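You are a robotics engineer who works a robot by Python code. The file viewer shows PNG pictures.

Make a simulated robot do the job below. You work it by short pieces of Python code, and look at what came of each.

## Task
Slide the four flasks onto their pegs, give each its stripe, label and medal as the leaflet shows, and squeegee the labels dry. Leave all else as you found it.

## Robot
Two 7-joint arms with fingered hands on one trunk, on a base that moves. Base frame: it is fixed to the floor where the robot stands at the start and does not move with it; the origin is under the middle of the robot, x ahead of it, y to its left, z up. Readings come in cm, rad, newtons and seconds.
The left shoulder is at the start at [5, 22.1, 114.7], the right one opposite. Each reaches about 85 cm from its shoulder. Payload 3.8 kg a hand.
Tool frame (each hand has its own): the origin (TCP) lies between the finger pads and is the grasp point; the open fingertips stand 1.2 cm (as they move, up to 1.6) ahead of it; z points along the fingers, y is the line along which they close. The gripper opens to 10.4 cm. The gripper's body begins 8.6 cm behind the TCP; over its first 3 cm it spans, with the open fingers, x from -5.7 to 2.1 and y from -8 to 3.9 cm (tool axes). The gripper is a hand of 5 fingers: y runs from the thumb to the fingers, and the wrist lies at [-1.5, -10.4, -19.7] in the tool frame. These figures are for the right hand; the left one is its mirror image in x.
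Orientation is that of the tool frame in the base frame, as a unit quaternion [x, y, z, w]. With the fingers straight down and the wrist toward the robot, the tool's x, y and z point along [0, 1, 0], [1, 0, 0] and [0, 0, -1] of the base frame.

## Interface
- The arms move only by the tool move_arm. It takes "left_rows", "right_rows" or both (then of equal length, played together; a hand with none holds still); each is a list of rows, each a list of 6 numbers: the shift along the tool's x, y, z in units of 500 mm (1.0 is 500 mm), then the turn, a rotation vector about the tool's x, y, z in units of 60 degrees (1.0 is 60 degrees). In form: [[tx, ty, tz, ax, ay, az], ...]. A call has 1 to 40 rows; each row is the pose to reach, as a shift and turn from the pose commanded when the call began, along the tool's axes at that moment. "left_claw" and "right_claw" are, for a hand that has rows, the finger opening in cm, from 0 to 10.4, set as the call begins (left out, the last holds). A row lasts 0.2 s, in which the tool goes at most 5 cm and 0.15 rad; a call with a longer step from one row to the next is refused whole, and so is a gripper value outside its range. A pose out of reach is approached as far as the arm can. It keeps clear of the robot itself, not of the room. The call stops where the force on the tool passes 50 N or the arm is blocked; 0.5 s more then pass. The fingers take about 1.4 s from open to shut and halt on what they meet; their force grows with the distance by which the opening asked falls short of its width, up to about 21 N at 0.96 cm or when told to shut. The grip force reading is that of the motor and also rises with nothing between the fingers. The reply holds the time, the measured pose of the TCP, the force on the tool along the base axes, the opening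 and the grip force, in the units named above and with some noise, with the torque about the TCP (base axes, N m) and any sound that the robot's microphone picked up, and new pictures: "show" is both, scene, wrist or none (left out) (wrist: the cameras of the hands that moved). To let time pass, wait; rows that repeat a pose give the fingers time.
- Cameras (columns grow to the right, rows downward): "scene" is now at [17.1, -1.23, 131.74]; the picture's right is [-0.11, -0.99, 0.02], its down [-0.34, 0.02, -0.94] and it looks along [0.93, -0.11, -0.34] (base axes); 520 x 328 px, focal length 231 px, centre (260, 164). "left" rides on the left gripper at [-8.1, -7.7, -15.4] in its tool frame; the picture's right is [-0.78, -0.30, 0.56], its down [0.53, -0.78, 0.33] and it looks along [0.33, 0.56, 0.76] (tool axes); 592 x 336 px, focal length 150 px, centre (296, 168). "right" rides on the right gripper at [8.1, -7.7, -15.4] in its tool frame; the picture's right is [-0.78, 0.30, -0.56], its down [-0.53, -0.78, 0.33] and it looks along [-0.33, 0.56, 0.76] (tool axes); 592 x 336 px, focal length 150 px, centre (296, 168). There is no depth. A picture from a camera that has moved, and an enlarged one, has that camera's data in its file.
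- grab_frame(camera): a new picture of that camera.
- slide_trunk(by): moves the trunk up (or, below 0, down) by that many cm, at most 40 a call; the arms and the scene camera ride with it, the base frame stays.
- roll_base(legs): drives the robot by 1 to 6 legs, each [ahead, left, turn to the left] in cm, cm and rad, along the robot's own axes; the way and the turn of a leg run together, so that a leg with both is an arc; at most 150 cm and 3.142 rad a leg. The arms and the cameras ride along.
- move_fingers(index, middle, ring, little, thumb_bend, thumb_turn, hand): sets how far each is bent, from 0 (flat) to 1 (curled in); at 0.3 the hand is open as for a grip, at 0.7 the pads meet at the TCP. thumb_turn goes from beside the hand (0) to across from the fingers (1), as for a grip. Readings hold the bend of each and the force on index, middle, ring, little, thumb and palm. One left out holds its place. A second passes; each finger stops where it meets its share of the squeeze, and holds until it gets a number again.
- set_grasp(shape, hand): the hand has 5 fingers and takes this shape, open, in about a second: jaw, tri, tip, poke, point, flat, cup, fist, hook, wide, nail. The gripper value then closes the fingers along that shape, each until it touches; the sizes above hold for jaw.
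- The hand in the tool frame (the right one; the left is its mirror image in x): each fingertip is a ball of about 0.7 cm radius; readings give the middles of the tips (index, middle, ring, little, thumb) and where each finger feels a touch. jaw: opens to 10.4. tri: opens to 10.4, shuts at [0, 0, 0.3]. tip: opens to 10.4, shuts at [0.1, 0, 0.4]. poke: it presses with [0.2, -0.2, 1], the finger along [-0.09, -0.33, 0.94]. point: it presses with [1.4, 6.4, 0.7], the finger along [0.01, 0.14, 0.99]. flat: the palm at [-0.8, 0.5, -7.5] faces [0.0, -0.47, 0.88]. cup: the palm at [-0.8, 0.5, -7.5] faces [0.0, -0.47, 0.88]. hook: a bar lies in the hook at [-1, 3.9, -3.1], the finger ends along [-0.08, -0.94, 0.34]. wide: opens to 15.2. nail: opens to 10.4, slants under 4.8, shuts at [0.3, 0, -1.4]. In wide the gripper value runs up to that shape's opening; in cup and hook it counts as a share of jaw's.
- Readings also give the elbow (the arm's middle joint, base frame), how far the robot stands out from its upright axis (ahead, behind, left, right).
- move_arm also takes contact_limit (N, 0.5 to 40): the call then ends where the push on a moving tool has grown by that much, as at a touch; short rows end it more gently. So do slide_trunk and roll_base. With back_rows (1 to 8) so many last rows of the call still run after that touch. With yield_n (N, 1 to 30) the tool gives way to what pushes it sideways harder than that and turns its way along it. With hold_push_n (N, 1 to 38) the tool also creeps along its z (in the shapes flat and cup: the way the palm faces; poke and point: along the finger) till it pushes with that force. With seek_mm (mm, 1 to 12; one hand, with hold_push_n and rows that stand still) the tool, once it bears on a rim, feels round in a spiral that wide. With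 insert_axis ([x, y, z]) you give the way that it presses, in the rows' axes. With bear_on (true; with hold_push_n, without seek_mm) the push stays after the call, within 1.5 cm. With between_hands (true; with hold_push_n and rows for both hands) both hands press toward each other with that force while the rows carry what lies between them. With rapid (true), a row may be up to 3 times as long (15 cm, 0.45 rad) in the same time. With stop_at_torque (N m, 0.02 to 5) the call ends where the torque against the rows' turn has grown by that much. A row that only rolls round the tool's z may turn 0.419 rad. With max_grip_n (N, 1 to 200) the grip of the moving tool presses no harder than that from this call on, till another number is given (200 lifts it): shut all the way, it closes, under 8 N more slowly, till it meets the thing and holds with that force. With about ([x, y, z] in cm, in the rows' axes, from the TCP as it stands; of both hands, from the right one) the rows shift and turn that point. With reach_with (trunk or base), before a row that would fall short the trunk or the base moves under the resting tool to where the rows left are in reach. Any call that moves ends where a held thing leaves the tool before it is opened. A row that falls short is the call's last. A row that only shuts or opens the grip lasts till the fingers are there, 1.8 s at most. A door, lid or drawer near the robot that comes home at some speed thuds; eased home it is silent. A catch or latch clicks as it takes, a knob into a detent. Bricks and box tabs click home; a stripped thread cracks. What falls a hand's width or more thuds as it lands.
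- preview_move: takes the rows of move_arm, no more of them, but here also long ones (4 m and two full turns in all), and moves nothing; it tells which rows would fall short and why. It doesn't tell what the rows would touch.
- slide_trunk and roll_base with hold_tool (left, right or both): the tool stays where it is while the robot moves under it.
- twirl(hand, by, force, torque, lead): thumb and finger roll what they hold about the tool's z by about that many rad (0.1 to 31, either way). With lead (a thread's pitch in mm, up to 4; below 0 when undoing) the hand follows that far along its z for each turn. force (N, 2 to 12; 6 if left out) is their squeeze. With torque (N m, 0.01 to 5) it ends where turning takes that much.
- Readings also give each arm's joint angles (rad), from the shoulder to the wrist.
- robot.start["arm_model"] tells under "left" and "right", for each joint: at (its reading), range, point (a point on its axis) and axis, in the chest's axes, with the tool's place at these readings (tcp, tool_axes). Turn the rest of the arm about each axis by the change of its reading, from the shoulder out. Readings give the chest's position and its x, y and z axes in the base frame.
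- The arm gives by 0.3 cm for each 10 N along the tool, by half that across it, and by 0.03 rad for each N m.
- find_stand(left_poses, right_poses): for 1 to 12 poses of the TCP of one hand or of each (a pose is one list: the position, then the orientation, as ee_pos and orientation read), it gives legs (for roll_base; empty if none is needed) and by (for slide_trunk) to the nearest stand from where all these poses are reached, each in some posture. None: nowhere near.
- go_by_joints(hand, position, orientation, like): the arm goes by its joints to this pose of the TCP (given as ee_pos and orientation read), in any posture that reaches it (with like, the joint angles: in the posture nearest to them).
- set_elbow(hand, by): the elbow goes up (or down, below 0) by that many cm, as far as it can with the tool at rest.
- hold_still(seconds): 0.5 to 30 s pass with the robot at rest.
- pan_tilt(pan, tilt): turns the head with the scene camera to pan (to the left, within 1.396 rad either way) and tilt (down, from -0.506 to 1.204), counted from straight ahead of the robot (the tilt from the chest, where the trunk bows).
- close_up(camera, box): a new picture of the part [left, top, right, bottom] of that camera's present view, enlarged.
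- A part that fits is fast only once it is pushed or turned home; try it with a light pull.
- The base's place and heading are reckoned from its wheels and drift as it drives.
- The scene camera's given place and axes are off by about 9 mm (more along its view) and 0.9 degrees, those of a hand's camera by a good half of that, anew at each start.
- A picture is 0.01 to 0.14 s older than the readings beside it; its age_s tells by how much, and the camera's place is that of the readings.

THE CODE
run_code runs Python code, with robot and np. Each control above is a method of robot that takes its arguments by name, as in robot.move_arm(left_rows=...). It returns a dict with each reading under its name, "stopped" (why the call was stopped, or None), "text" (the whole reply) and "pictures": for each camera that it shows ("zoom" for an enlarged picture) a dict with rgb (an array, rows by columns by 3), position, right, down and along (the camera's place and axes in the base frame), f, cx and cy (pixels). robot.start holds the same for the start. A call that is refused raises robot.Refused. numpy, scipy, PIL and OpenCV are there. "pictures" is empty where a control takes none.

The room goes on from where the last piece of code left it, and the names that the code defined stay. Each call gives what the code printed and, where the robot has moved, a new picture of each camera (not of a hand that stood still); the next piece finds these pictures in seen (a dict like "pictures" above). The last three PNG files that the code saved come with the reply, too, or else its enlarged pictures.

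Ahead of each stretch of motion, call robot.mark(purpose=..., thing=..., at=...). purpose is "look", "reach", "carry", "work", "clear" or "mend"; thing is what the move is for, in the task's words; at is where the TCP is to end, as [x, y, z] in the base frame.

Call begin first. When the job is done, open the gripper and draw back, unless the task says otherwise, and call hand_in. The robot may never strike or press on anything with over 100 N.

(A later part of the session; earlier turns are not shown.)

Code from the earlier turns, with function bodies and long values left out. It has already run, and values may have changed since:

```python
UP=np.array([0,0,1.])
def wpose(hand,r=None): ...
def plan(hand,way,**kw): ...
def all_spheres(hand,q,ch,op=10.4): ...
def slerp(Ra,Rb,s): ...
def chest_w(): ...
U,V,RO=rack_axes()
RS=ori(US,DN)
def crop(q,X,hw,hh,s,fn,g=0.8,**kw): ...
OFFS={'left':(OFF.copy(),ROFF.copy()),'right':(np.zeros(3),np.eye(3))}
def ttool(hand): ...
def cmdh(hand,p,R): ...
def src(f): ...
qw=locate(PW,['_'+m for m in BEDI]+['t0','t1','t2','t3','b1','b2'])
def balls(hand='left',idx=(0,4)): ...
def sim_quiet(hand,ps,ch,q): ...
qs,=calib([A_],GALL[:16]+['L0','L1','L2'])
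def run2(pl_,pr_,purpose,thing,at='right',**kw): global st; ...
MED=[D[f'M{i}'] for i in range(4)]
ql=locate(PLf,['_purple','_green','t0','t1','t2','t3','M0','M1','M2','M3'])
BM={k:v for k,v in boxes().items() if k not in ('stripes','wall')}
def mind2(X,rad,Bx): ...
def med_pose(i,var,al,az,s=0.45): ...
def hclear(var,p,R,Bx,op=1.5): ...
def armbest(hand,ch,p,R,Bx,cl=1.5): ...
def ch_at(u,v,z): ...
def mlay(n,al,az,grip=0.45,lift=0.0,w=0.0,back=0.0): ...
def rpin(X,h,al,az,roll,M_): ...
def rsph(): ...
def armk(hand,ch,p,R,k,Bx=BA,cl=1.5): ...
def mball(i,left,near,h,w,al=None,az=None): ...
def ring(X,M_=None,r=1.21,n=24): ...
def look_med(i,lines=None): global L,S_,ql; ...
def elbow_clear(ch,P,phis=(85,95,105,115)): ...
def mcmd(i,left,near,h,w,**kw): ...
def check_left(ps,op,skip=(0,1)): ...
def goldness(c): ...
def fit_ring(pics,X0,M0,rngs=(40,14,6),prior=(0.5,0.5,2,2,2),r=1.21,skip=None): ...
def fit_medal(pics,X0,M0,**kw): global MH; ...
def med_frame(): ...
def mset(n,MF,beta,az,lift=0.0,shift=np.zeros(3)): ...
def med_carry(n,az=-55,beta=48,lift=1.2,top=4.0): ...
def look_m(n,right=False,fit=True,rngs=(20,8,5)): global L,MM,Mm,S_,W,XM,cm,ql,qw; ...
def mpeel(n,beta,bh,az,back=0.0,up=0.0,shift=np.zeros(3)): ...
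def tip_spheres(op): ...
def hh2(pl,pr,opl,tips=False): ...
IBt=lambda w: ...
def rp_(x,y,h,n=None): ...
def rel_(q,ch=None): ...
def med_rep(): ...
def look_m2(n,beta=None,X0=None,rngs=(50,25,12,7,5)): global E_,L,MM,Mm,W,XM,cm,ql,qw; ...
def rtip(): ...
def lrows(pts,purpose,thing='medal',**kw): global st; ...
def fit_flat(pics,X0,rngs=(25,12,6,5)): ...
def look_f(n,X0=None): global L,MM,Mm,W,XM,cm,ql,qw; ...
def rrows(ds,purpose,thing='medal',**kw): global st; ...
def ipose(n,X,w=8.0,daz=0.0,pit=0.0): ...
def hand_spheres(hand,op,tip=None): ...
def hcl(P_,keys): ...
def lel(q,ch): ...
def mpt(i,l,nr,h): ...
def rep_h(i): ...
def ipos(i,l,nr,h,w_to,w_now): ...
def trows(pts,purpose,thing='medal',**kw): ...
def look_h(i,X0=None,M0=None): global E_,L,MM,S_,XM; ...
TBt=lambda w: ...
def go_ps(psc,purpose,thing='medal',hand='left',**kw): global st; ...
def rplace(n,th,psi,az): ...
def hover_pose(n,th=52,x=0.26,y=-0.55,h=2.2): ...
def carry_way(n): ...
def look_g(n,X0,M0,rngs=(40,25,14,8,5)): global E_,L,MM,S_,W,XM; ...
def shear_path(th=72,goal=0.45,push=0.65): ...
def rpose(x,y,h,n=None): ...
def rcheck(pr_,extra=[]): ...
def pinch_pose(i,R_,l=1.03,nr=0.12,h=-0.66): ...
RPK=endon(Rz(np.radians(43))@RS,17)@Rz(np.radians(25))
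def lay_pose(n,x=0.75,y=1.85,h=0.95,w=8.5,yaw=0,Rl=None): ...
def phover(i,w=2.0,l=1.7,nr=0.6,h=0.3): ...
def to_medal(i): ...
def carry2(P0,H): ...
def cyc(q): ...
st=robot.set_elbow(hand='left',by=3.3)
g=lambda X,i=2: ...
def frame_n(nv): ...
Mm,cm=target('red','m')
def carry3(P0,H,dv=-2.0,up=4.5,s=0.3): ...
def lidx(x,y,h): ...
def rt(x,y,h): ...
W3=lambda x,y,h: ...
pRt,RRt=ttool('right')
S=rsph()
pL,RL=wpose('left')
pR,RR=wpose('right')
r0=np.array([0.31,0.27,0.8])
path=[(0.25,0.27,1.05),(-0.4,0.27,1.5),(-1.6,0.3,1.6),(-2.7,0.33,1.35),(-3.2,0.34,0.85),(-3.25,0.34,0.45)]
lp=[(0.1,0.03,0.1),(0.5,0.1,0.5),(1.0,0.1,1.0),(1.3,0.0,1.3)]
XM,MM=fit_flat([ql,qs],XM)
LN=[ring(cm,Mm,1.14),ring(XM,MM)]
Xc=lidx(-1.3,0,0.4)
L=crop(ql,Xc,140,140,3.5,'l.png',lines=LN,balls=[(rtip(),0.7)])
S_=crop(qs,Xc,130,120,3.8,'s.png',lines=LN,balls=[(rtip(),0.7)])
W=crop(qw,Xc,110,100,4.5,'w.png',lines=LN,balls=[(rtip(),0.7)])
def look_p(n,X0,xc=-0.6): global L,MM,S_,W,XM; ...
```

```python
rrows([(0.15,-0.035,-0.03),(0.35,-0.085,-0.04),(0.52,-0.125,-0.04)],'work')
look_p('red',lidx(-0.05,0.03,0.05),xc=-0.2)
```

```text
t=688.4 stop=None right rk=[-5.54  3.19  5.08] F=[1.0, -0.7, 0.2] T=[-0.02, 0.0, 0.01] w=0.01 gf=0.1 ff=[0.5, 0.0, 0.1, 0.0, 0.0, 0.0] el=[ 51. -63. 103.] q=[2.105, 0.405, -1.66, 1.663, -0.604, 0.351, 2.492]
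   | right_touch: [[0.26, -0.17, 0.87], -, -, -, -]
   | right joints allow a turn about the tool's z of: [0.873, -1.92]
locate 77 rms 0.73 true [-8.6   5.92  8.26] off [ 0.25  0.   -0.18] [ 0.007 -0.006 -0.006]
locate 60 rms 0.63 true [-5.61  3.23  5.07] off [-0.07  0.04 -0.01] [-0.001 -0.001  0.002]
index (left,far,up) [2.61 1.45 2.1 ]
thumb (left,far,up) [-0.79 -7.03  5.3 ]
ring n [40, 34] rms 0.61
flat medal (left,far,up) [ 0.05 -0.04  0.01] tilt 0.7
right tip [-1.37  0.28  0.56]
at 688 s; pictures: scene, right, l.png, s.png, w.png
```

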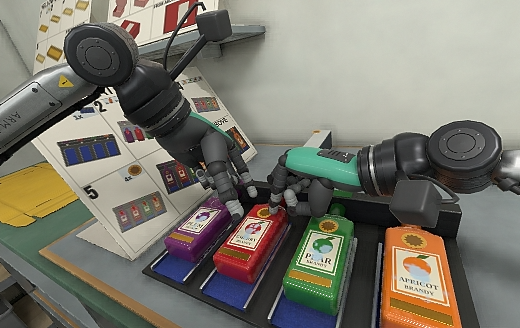

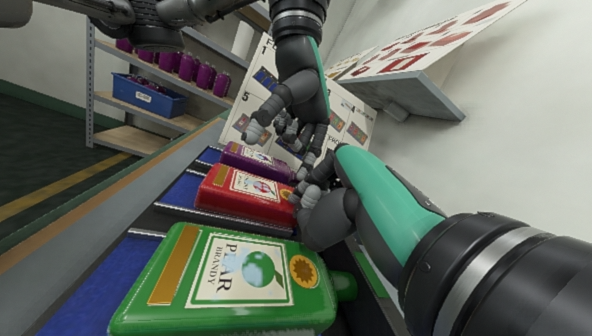

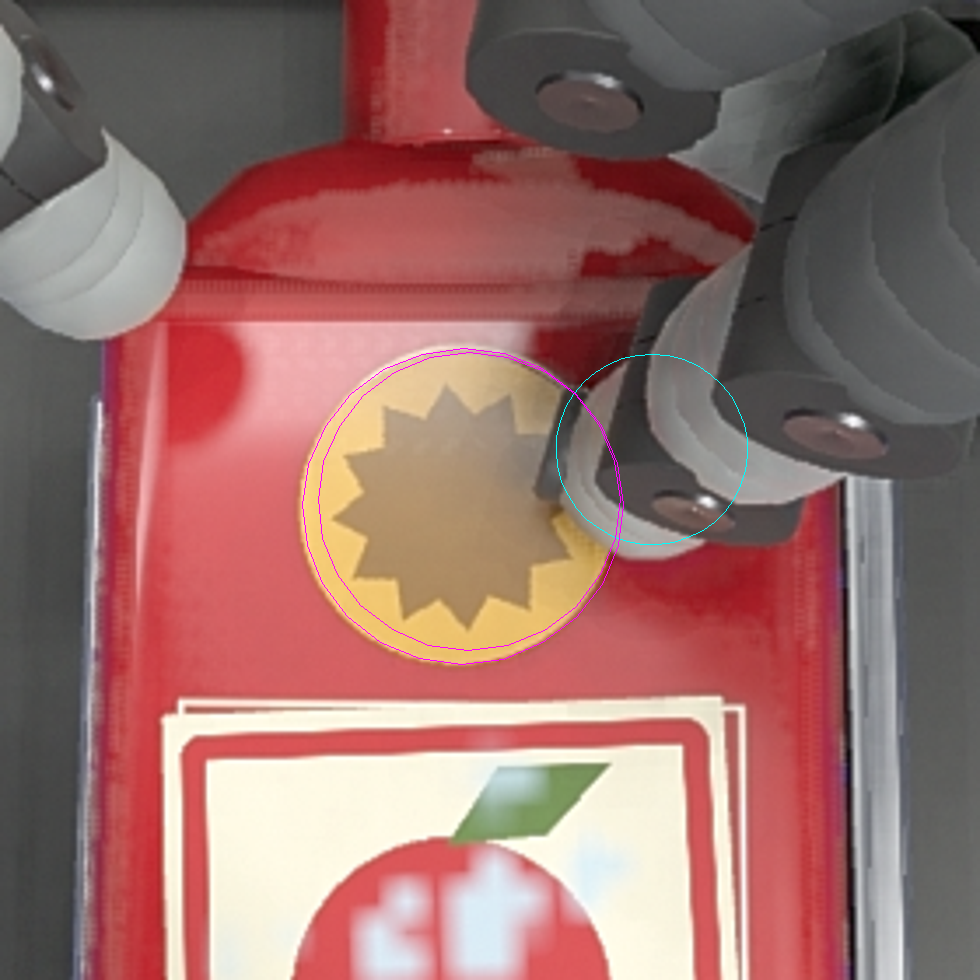

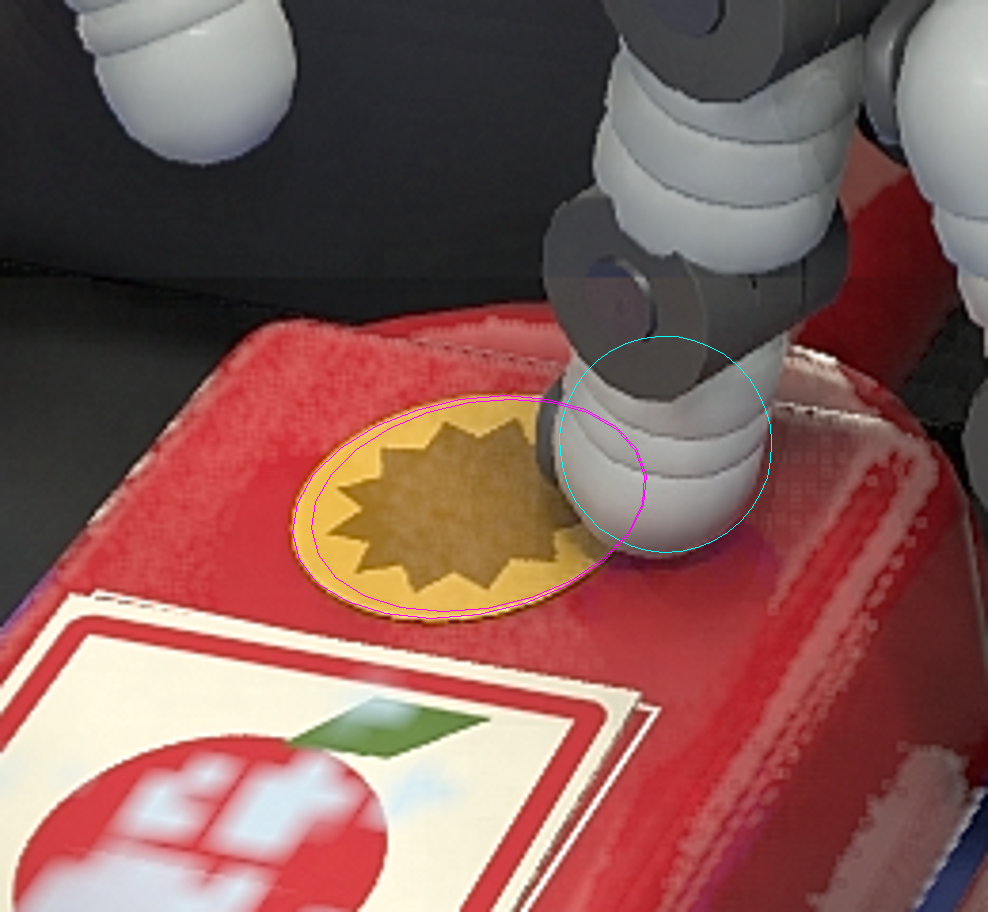

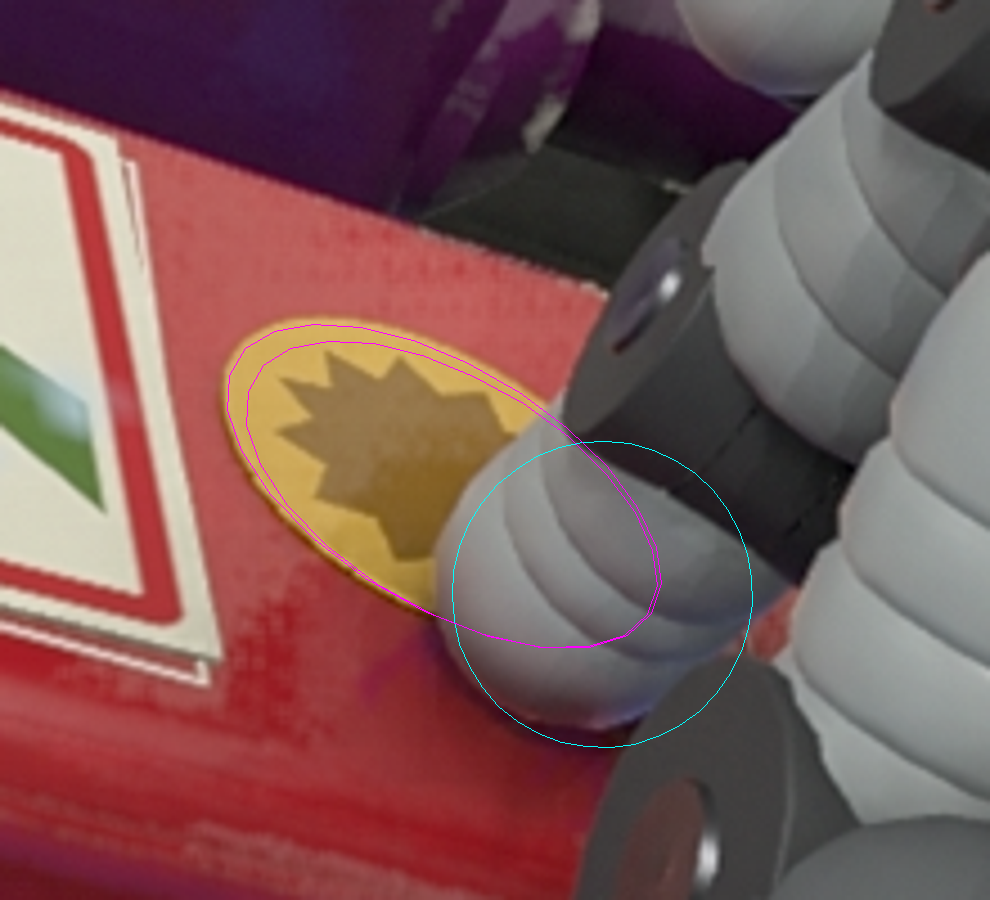

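```python
rrows([(-0.08,0.02,0.25),(0.3,-0.05,0.65),(1.1,-0.2,0.7),(1.42,-0.27,0.42),(1.43,-0.27,0.12),(1.43,-0.27,-0.15),(1.45,-0.27,-0.45),(1.47,-0.27,-0.72),(1.47,-0.27,-0.72),(1.47,-0.27,-0.72)],'work')
look_p('red',XM,xc=0)
```

```text
t=690.9 stop=None right rk=[-5.99  4.57  4.95] F=[-0.5, -1.9, 9.7] T=[0.04, 0.02, -0.01] w=0.01 gf=0.1 ff=[10.0, 0.0, 0.0, 0.0, 0.0, 0.0] el=[ 51. -62. 103.] q=[2.105, 0.365, -1.669, 1.646, -0.602, 0.325, 2.494]
   | left_mean force: [-0.15, -0.27, -0.06]
   | right_mean force: [-1.32, -2.26, 9.66]
   | right_touch: [[-0.06, 0.1, 0.9], -, -, -, -]
   | right joints allow a turn about the tool's z of: [0.873, -1.745]
locate 68 rms 0.73 true [-8.69  5.89  8.32] off [ 0.17  0.01 -0.17] [ 0.007 -0.004 -0.005]
locate 50 rms 0.63 true [-6.03  4.48  4.97] off [-0.05 -0.09  0.02] [-0.001 -0.003 -0.002]
index (left,far,up) [2.58 1.35 2.15]
thumb (left,far,up) [-0.83 -7.12  5.37]
ring n [27, 35] rms 0.57
flat medal (left,far,up) [ 0.12 -0.01 -0.  ] tilt 0.5
right tip [ 0.01 -0.2   0.52]
at 691 s; pictures: scene, right, l.png, s.png, w.png
```

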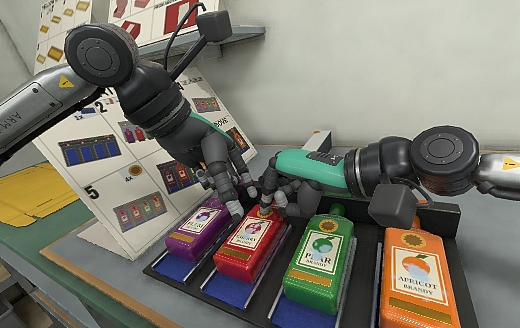

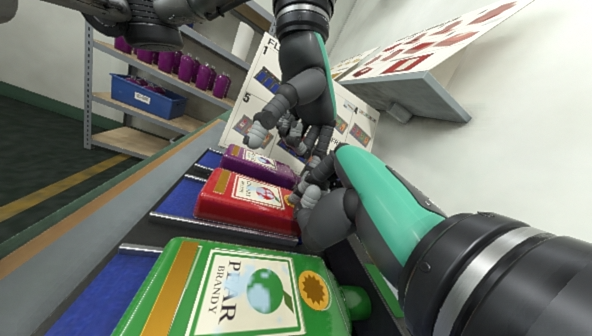

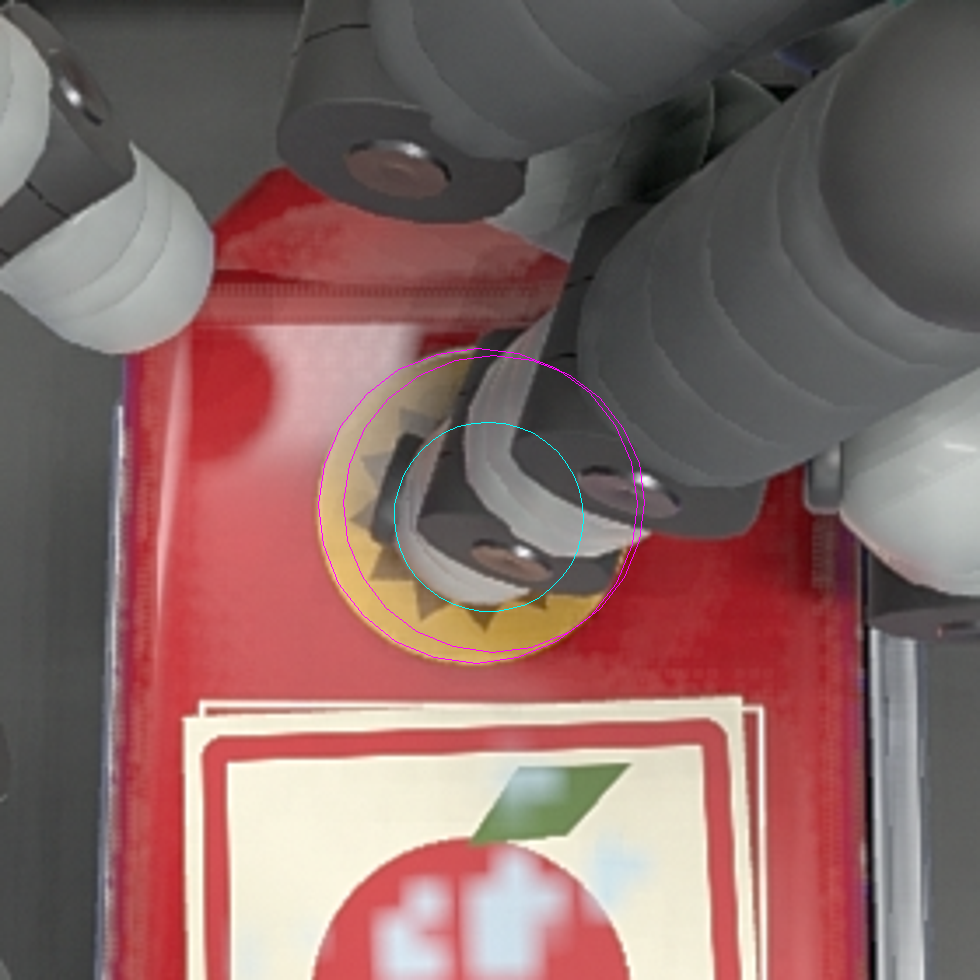

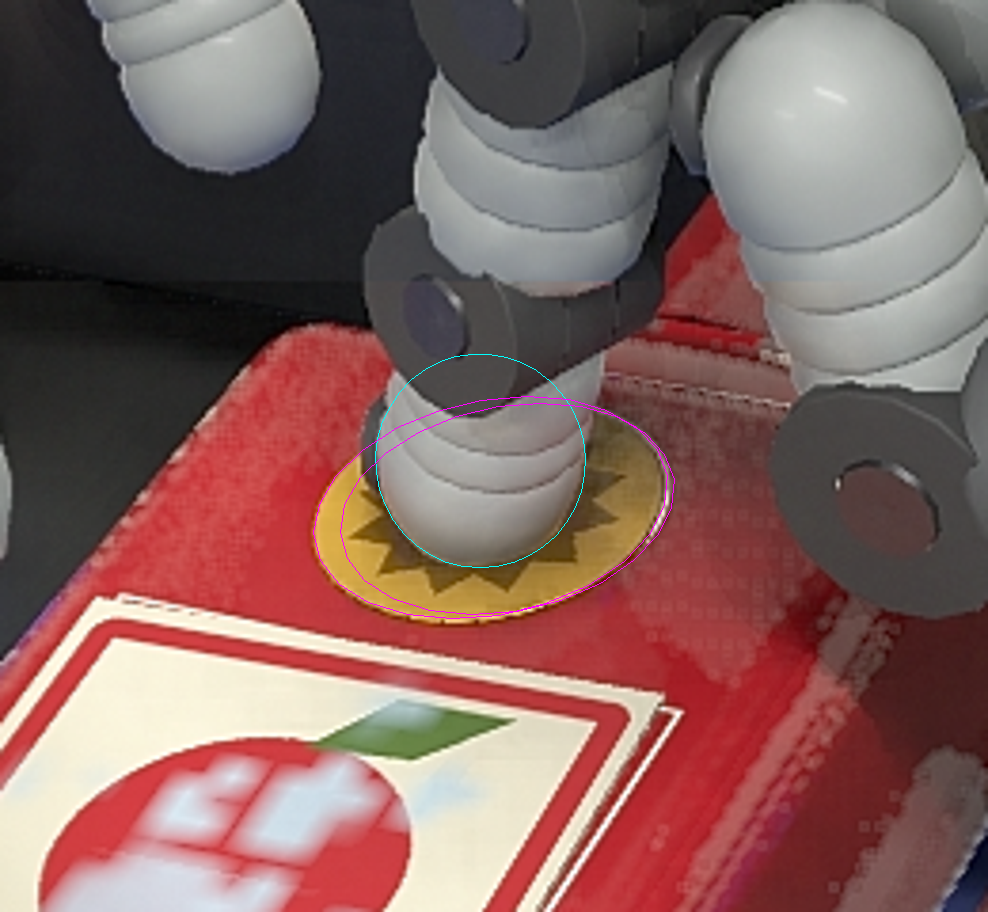

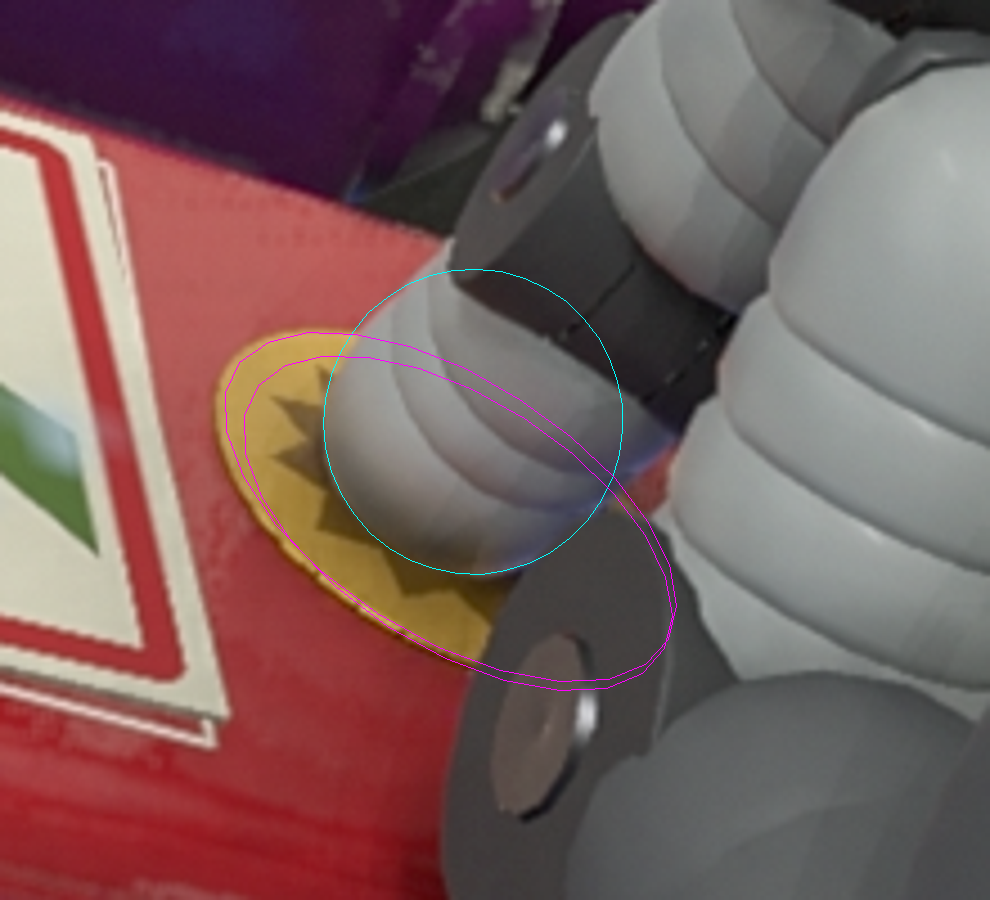

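```python
pR,RR=wpose('right'); pL,RL=wpose('left')
rway=[(pR+UP*1.8,RR,1.0),(pR+W3(-4,0,3.0),RR,2.0),(pR+W3(-10,-0.5,3.2),RR)]
pr_,_=plan('right',rway,v=3.6,w=0.125,blend=4.0,v0=0.35,v1=0.25); rcheck(pr_)
def to_medal2(i,dv=-1.5,l=2.3,nr=1.2,h=0.5):
    p,R=wpose('left'); H=phover(i,l=l,nr=nr,h=h)
    return [(p+UP*2.5+U*1.5+V*0.3,slerp(R,H[1],0.05),1.5),(H[0]-U*10+UP*4.5+V*dv,slerp(R,H[1],0.85),4),H]
for dv in (0.5,-1.5):
    pl_,_=plan('left',to_medal2(3,dv),v=3.6,w=0.125,blend=4.0,v0=0.35,v1=0.25); print(len(pl_))
    Q,m,E=sim_quiet('left',pl_,chest_w(),np.array(st['left_joint angles'])); S=hand_spheres('left',2.0); S8=hand_spheres('left',8.5)
    print([mind2(*[x[-6:] for x in all_spheres('left',q,chest_w(),0.1)],BM)[0] for q in Q],[mind2(p+S[:,:3]@R.T,S[:,3],BM)[0] for p,R in pl_],[mind2(p+S8[:,:3]@R.T,S8[:,3],BM)[0] for p,R in pl_[:8]],m.round(2),E,lel(Q[-1],chest_w()))
    Pc=cmdh('left',*pinch_pose(3,RPK,l=1.25,nr=0.16)); print(check_left(pl_+[Pc],2.0))
print([hh2(a,pr_[min(k,len(pr_)-1)],8.5)[0] for k,a in enumerate(pl_)])
```

```text
[ 2.13  0.68 -1.61  1.83 -0.56  0.47  2.47] 0.49 [ 47.1 -70.7 103.1] (8.0, 'table', 2) hand (1.2, 'red', 0) 0.0
16
[8.6, 8.1, 7.2, 6.3, 5.6, 5.0, 4.2, 3.4, 2.8, 2.4, 2.4, 2.1, 1.5, 1.8, 2.5, 3.3] [3.9, 4.9, 4.6, 3.9, 3.9, 3.4, 3.3, 3.9, 2.6, 1.2, 1.0, 2.4, 3.4, 2.9, 2.0, 1.5] [2.8, 3.5, 2.7, 2.5, 3.4, 3.4, 3.3, 3.9] [0.41 0.99 0.84 0.46 1.52 0.45 1.25] 1.0314393823511335e-05 [ 48.    3.3 103.3]
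hand (0.9, 'holder', 12, 16) [-0.1 -1.7  0.3] arm (1.5, 'leaflet', 2) margins [0.41 0.91 0.84 0.46 1.52 0.45 1.25] err 0.0 end q [ 2.13  0.51 -1.69  0.65 -1.21  1.02 -1.02]
(0.9, 1.5, np.float64(1.0314393823511335e-05))
16
[8.6, 8.2, 7.3, 6.5, 5.9, 5.0, 4.3, 3.6, 3.1, 2.9, 3.0, 2.1, 1.6, 1.8, 2.5, 3.3] [3.9, 4.9, 4.6, 3.9, 3.9, 3.4, 3.3, 3.7, 3.4, 1.9, 1.4, 2.5, 2.5, 2.4, 2.0, 1.5] [2.8, 3.5, 2.7, 2.5, 3.4, 3.0, 3.0, 3.0] [0.41 0.99 0.84 0.46 1.52 0.45 1.25] 1.0963085292683288e-05 [ 48.    3.3 103.3]
hand (0.9, 'holder', 12, 16) [-0.1 -1.7  0.3] arm (1.6, 'leaflet', 2) margins [0.41 0.91 0.84 0.46 1.52 0.45 1.25] err 0.0 end q [ 2.12  0.51 -1.68  0.65 -1.22  1.02 -1.02]
(0.9, 1.6, np.float64(1.0963085292683288e-05))
[1.91, 3.16, 3.1, 4.32, 6.42, 8.41, 9.0, 9.0, 9.0, 9.0, 9.0, 9.0, 9.0, 9.0, 9.0, 9.0]
at 691 s; pictures: none, as the robot has not moved
```

```python
def to_medal3(i,dv=-1.5,du=6,up=5.0,s=0.93,l=1.9,nr=0.9,h=0.3):
    p,R=wpose('left'); H=phover(i,l=l,nr=nr,h=h)
    return [(p+UP*2.5+U*1.5+V*0.3,slerp(R,H[1],0.05),1.5),(H[0]-U*du+UP*up+V*dv,slerp(R,H[1],s),3),H]
for a in ((-1.5,6,5,0.93),(-1.5,4,5,0.95),(0,4,5,0.95),(-2.5,5,6,0.9),(-1.5,5,5,0.8)):
    pl_,_=plan('left',to_medal3(3,*a),v=3.6,w=0.125,blend=4.0,v0=0.35,v1=0.25)
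    Q,m,E=sim_quiet('left',pl_,chest_w(),np.array(st['left_joint angles'])); S=hand_spheres('left',2.0)
    print(a,len(pl_),[mind2(*[x[-6:] for x in all_spheres('left',q,chest_w(),0.1)],BM)[0] for q in Q[7:]],[mind2(p+S[:,:3]@R.T,S[:,3],BM)[0] for p,R in pl_[7:]],m.min().round(2))
    print('    tips',[g(p+OFFS['left'][0]+R@TBt(2.0),3).tolist() for p,R in pl_[-4:]],[g(p+OFFS['left'][0]+R@IBt(2.0),3).tolist() for p,R in pl_[-4:]])
```

```text
(-1.5, 6, 5, 0.93) 16 [3.5, 3.3, 3.1, 2.5, 2.2, 2.2, 2.4, 3.0, 3.6] [3.9, 2.8, 1.5, 1.2, 1.6, 2.7, 2.0, 2.1, 1.3] 0.41
    tips [[0.59, -5.81, 5.38], [1.16, -3.7, 3.73], [1.58, -2.19, 2.5], [1.84, -1.25, 1.73]] [[2.14, -5.37, 2.71], [2.66, -3.32, 1.02], [3.05, -1.85, -0.23], [3.29, -0.94, -1.01]]
(-1.5, 4, 5, 0.95) 16 [3.5, 3.4, 2.8, 2.3, 2.3, 2.7, 3.0, 3.3, 3.6] [3.9, 2.6, 1.5, 1.3, 1.5, 2.8, 2.1, 2.1, 1.3] 0.41
    tips [[0.43, -5.08, 5.91], [1.06, -3.19, 4.11], [1.54, -2.0, 2.65], [1.84, -1.25, 1.73]] [[1.98, -4.64, 3.24], [2.55, -2.83, 1.4], [3.0, -1.66, -0.08], [3.29, -0.94, -1.01]]
(0, 4, 5, 0.95) 16 [3.3, 3.1, 2.9, 2.3, 2.2, 2.5, 2.9, 3.3, 3.6] [3.9, 1.8, 0.7, 0.7, 1.3, 2.7, 2.7, 2.3, 1.3] 0.41
    tips [[1.66, -5.21, 5.97], [1.78, -3.25, 4.17], [1.81, -2.02, 2.67], [1.84, -1.25, 1.73]] [[3.22, -4.77, 3.3], [3.27, -2.88, 1.45], [3.28, -1.69, -0.06], [3.29, -0.94, -1.01]]
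(-2.5, 5, 6, 0.9) 16 [3.8, 3.4, 2.8, 2.5, 2.8, 3.0, 3.1, 3.3, 3.6] [4.4, 2.8, 1.7, 1.2, 1.1, 2.7, 1.8, 2.0, 1.3] 0.41
    tips [[-0.05, -4.84, 5.87], [0.81, -3.19, 3.98], [1.44, -2.0, 2.6], [1.84, -1.25, 1.73]] [[1.53, -4.37, 3.22], [2.33, -2.79, 1.29], [2.92, -1.65, -0.13], [3.29, -0.94, -1.01]]
(-1.5, 5, 5, 0.8) 15 [3.3, 2.6, 2.4, 2.9, 3.1, 3.2, 3.4, 3.6] [3.3, 2.0, 1.4, 1.4, 2.5, 2.0, 2.0, 1.3] 0.41
    tips [[0.65, -4.76, 4.95], [1.19, -3.15, 3.48], [1.58, -1.98, 2.41], [1.84, -1.25, 1.73]] [[2.32, -4.14, 2.39], [2.77, -2.68, 0.83], [3.09, -1.61, -0.3], [3.29, -0.94, -1.01]]
at 691 s; pictures: none, as the robot has not moved
```

```python
pl_,_=plan('left',to_medal3(3,-1.5,5,5,0.8),v=3.6,w=0.125,blend=4.0,v0=0.35,v1=0.25)
S=hand_spheres('left',2.0); print([mind2(p+S[:,:3]@R.T,S[:,3],BM) for p,R in pl_[7:]])
run2(pl_,pr_,'reach','medal',at='left',left_claw=2.0)
print(st['left_elbow'],lel(np.array(st['left_joint angles']),chest_w()),mind2(*[x[-6:] for x in all_spheres('left',np.array(st['left_joint angles']),chest_w(),0.1)],BM))
look_h(3,MED[3])
```

```text
[(3.3, 'shelf', 27), (2.0, 'shelf', 27), (1.4, 'shelf', 27), (1.4, 'shelf', 27), (2.5, 'holder', 0), (2.0, 'holder', 0), (2.0, 'table', 11), (1.3, 'table', 11)]
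t=694.3 stop=None left rk=[27.77  9.39  5.54] F=[-0.1, 0.0, -0.2] T=[0.0, 0.02, 0.03] w=1.87 gf=0.0 ff=[0.0, 0.0, 0.0, 0.0, 0.1, 0.0] el=[ 49.   4. 103.] q=[2.145, 0.579, -1.7, 0.716, -1.204, 1.026, -1.019]
   | left joints allow a turn about the tool's z of: [2.443, -0.175]
   | right joints allow a turn about the tool's z of: [0.698, -5.934]
t=694.3 stop=None right rk=[-6.4  -5.13  7.44] F=[-0.6, -0.2, 0.7] T=[-0.03, 0.03, -0.03] w=0.01 gf=0.0 ff=[0.1, 0.1, 0.0, 0.0, 0.0, 0.0] el=[ 48. -70. 103.] q=[2.115, 0.674, -1.6, 1.834, -0.593, 0.468, 2.485]
   | left joints allow a turn about the tool's z of: [2.443, -0.175]
   | right joints allow a turn about the tool's z of: [0.698, -5.934]
[45.0, 19.24, 103.06] [ 48.2   3.2 103.2] (3.4, 'leaflet', 2)
locate 7 rms 0.15 true [27.87  9.5   5.4 ] off [ 0.1   0.11 -0.14] [-0.     0.002  0.   ]
index (left,far,up) [ 3.36 -0.88 -0.89]
thumb (left,far,up) [ 1.86 -1.36  1.94]
ring n [26, 48] rms 0.21
centre [ 0.02 -0.   -0.  ] low rim [ 0.07 -1.21 -0.03] top rim [-0.04  1.21  0.03] slope az 92.6 index [ 3.36 -0.88 -0.89] thumb [ 1.86 -1.36  1.94]
tilt 1.4
at 694 s; pictures: scene, right, left, l.png, s.png
```

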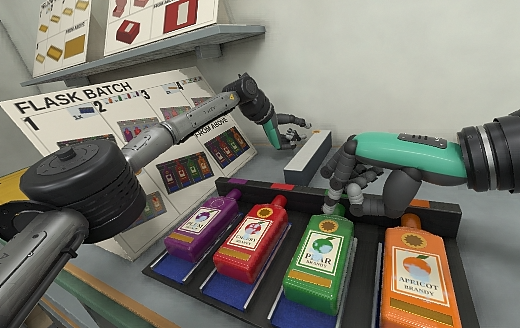

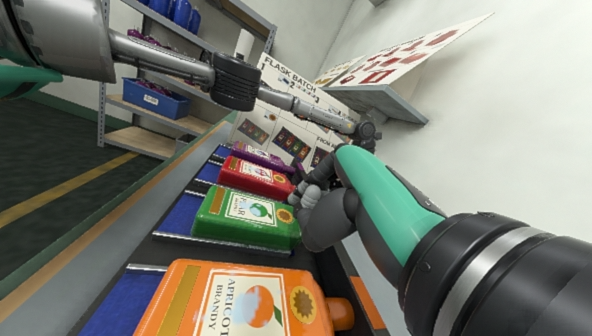

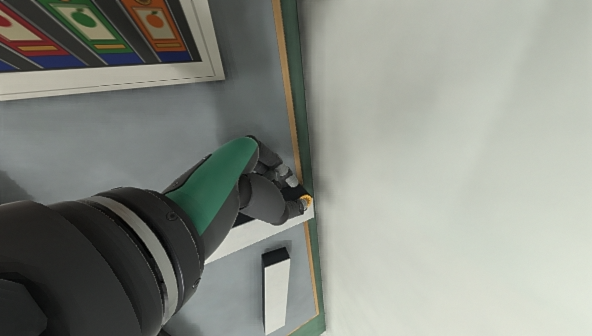

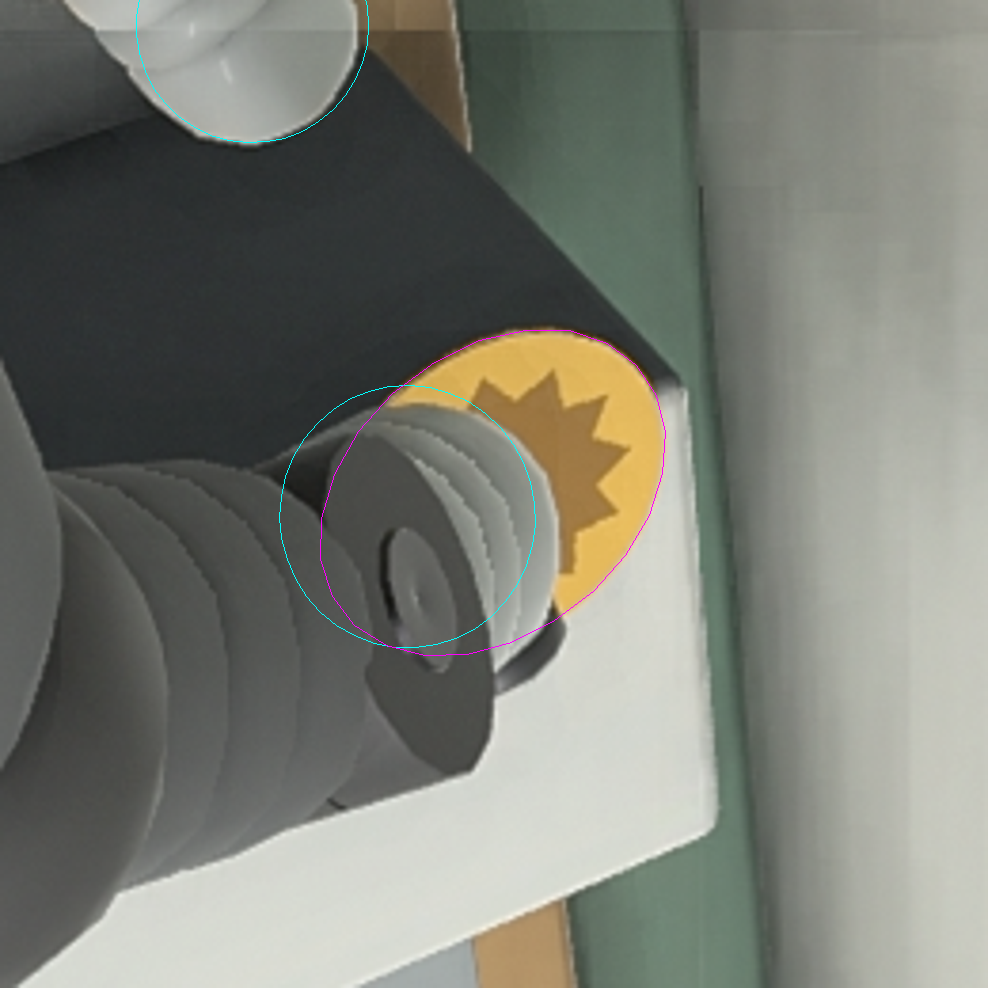

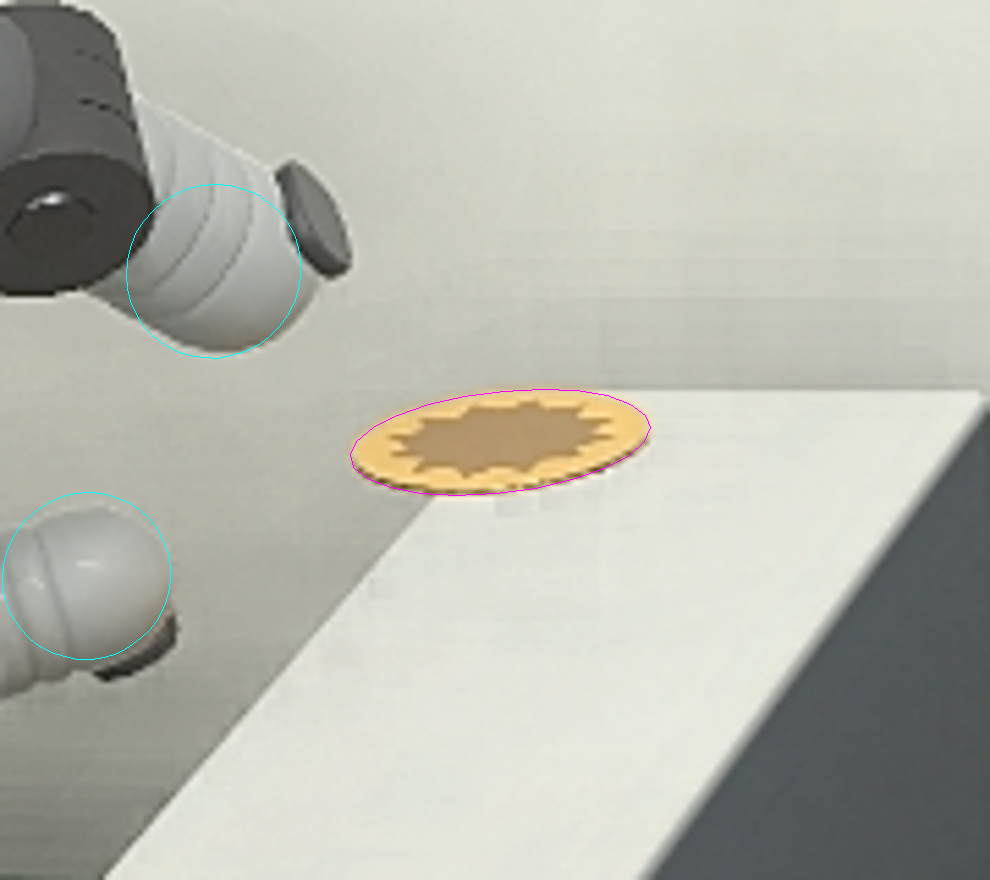

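```python
p,R=wpose('left'); D_=RS[:,0]*-1.72+RS[:,1]*0.8+UP*-0.43
ps=[(p+D_*s+UP*dz,R) for s,dz in ((0.15,-0.08),(0.42,-0.15),(0.7,-0.1),(0.9,-0.03),(1,0))]
print(check_left(ps,2.0))
go_ps(ps,'reach',contact_limit=4)
look_h(3)
print('mean',(g(balls()[0][0],3)+g(balls()[1][0],3))/2)
```

```text
hand (0.8, 'holder', 12, 3) [-0.1 -1.7  0.3] arm (3.6, 'leaflet', 2) margins [0.82 0.92 0.86 0.63 1.66 0.98 1.98] err 0.0 end q [ 2.13  0.52 -1.7   0.66 -1.2   1.02 -1.01]
(0.8, 3.6, np.float64(1.562207511739811e-06))
t=695.9 stop=None left rk=[28.49  7.78  5.22] F=[-0.7, 0.1, 0.2] T=[0.02, 0.02, -0.01] w=1.87 gf=0.2 ff=[0.0, 0.0, 0.0, 0.0, 0.0, 0.1] el=[ 49.   2. 103.] q=[2.133, 0.527, -1.7, 0.679, -1.211, 1.016, -1.005]
   | left joints allow a turn about the tool's z of: [2.443, -0.175]
locate 9 rms 0.14 true [28.54  7.74  5.01] off [ 0.05 -0.04 -0.22] [ 0.001 -0.001  0.004]
index (left,far,up) [ 1.62 -0.17 -1.29]
thumb (left,far,up) [ 0.1  -0.66  1.54]
ring n [36, 48] rms 0.29
centre [ 0.01 -0.01  0.01] low rim [-0.12 -1.21 -0.02] top rim [0.14 1.2  0.03] slope az 83.9 index [ 1.62 -0.17 -1.29] thumb [ 0.1  -0.66  1.54]
tilt 1.4
mean [ 0.86  -0.415  0.125]
at 696 s; pictures: scene, left, l.png, s.png
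```

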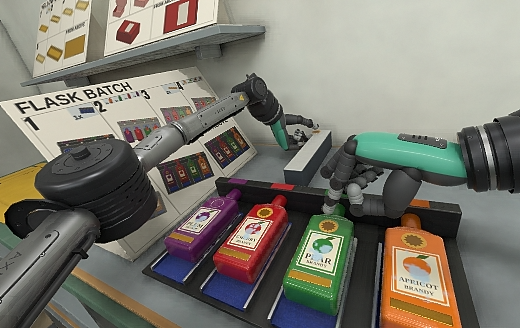

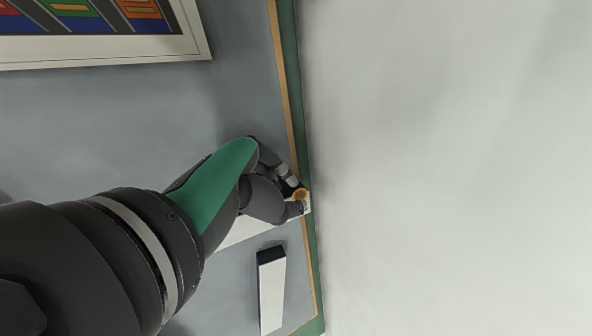

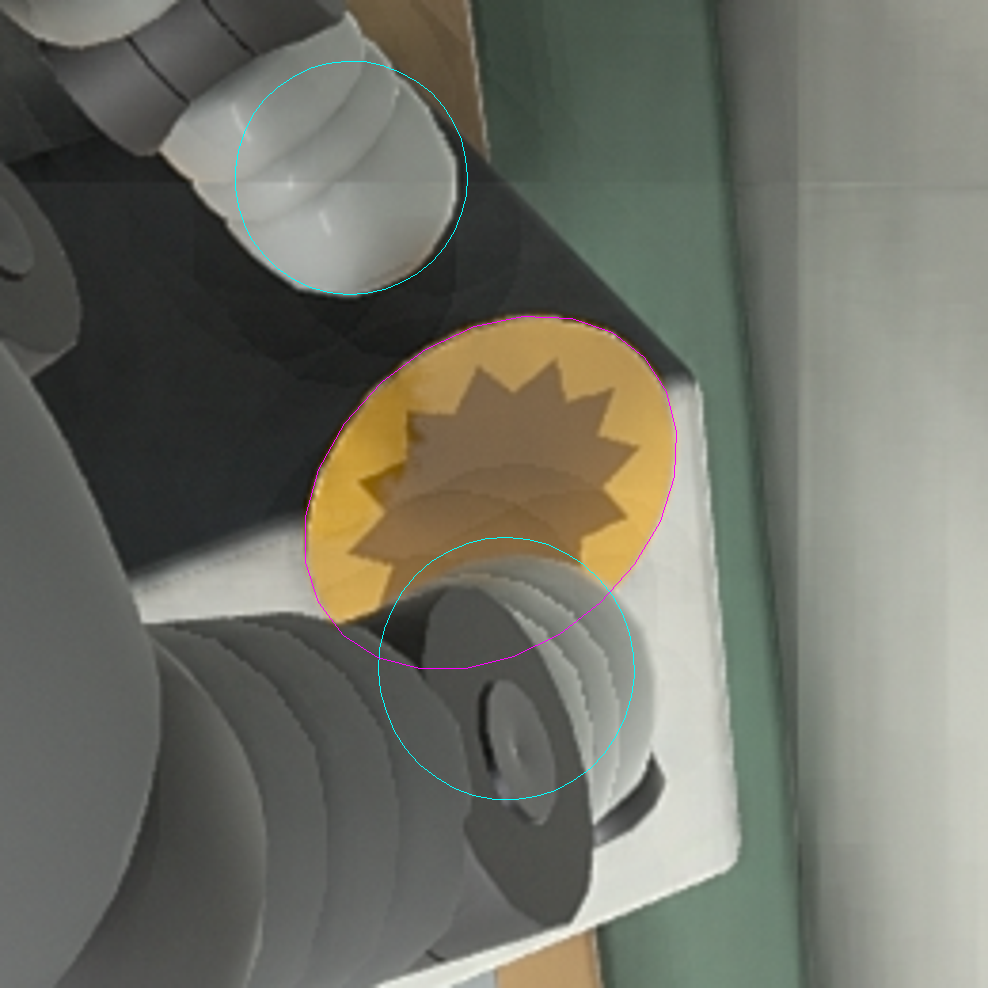

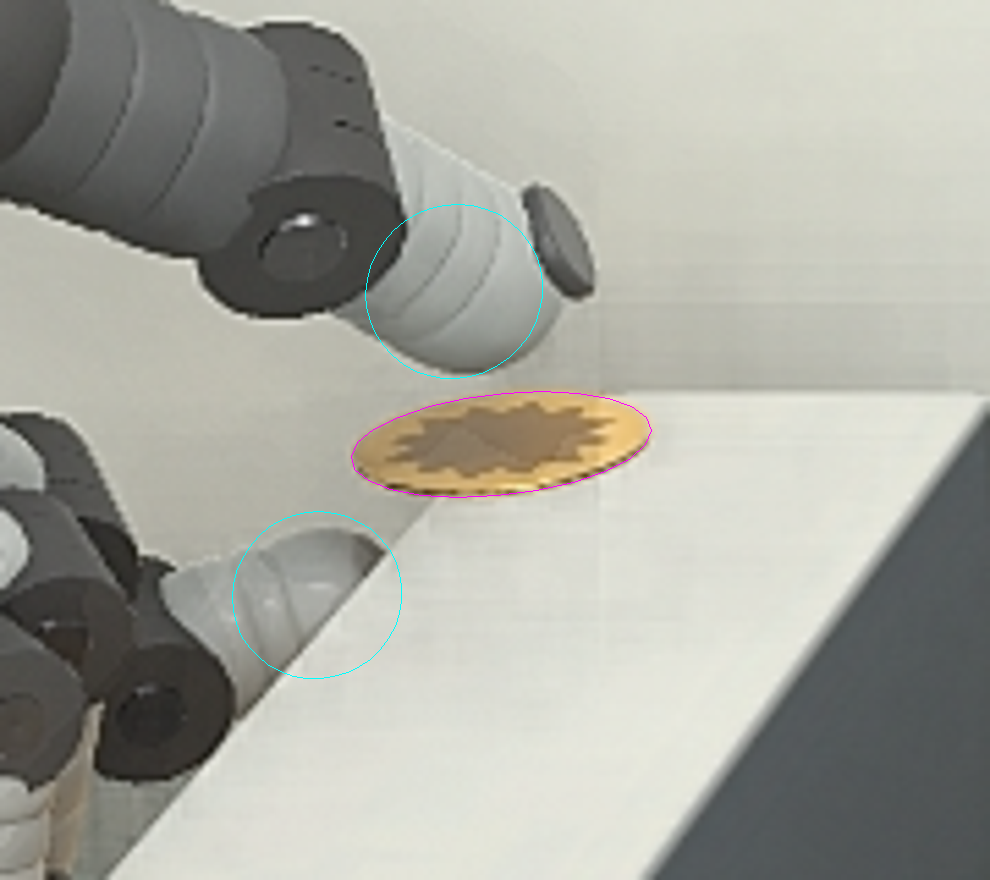

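```python
p,R=wpose('left'); pc=p+RS[:,0]*0.08+RS[:,1]*0.08+UP*0.03
go_ps([(pc,R)]*3,'reach',left_claw=0.0,max_grip_n=4)
look_h(3,XM,MM)
```

```text
t=696.9 stop=None left rk=[28.47  7.72  5.24] F=[0.0, 0.0, 1.0] T=[-0.04, -0.02, -0.01] w=0.02 gf=3.3 ff=[1.0, 0.0, 0.0, 0.0, 2.0, 0.0] el=[ 50.   2. 103.] q=[2.131, 0.518, -1.698, 0.661, -1.208, 1.019, -1.014]
   | left_mean force: [-0.52, -0.02, 0.07]
   | left_touch: [[-0.33, 0.05, 0.28], -, -, -, [0.16, -0.19, 0.63]]
   | right_mean force: [-0.14, 0.36, -0.02]
   | left joints allow a turn about the tool's z of: [2.443, -0.175]
locate 5 rms 0.43 true [28.64  7.95  5.01] off [ 0.17  0.24 -0.23] [0.003 0.    0.004]
index (left,far,up) [ 1.35 -0.1  -0.48]
thumb (left,far,up) [ 0.7  -0.38  0.65]
ring n [19, 33] rms 0.76
centre [-0.01  0.02  0.01] low rim [-1.13 -0.43 -0.04] top rim [1.11 0.46 0.06] slope az 21.7 index [ 1.35 -0.1  -0.48] thumb [ 0.7  -0.38  0.65]
tilt 2.5
at 697 s; pictures: scene, left, l.png, s.png
```

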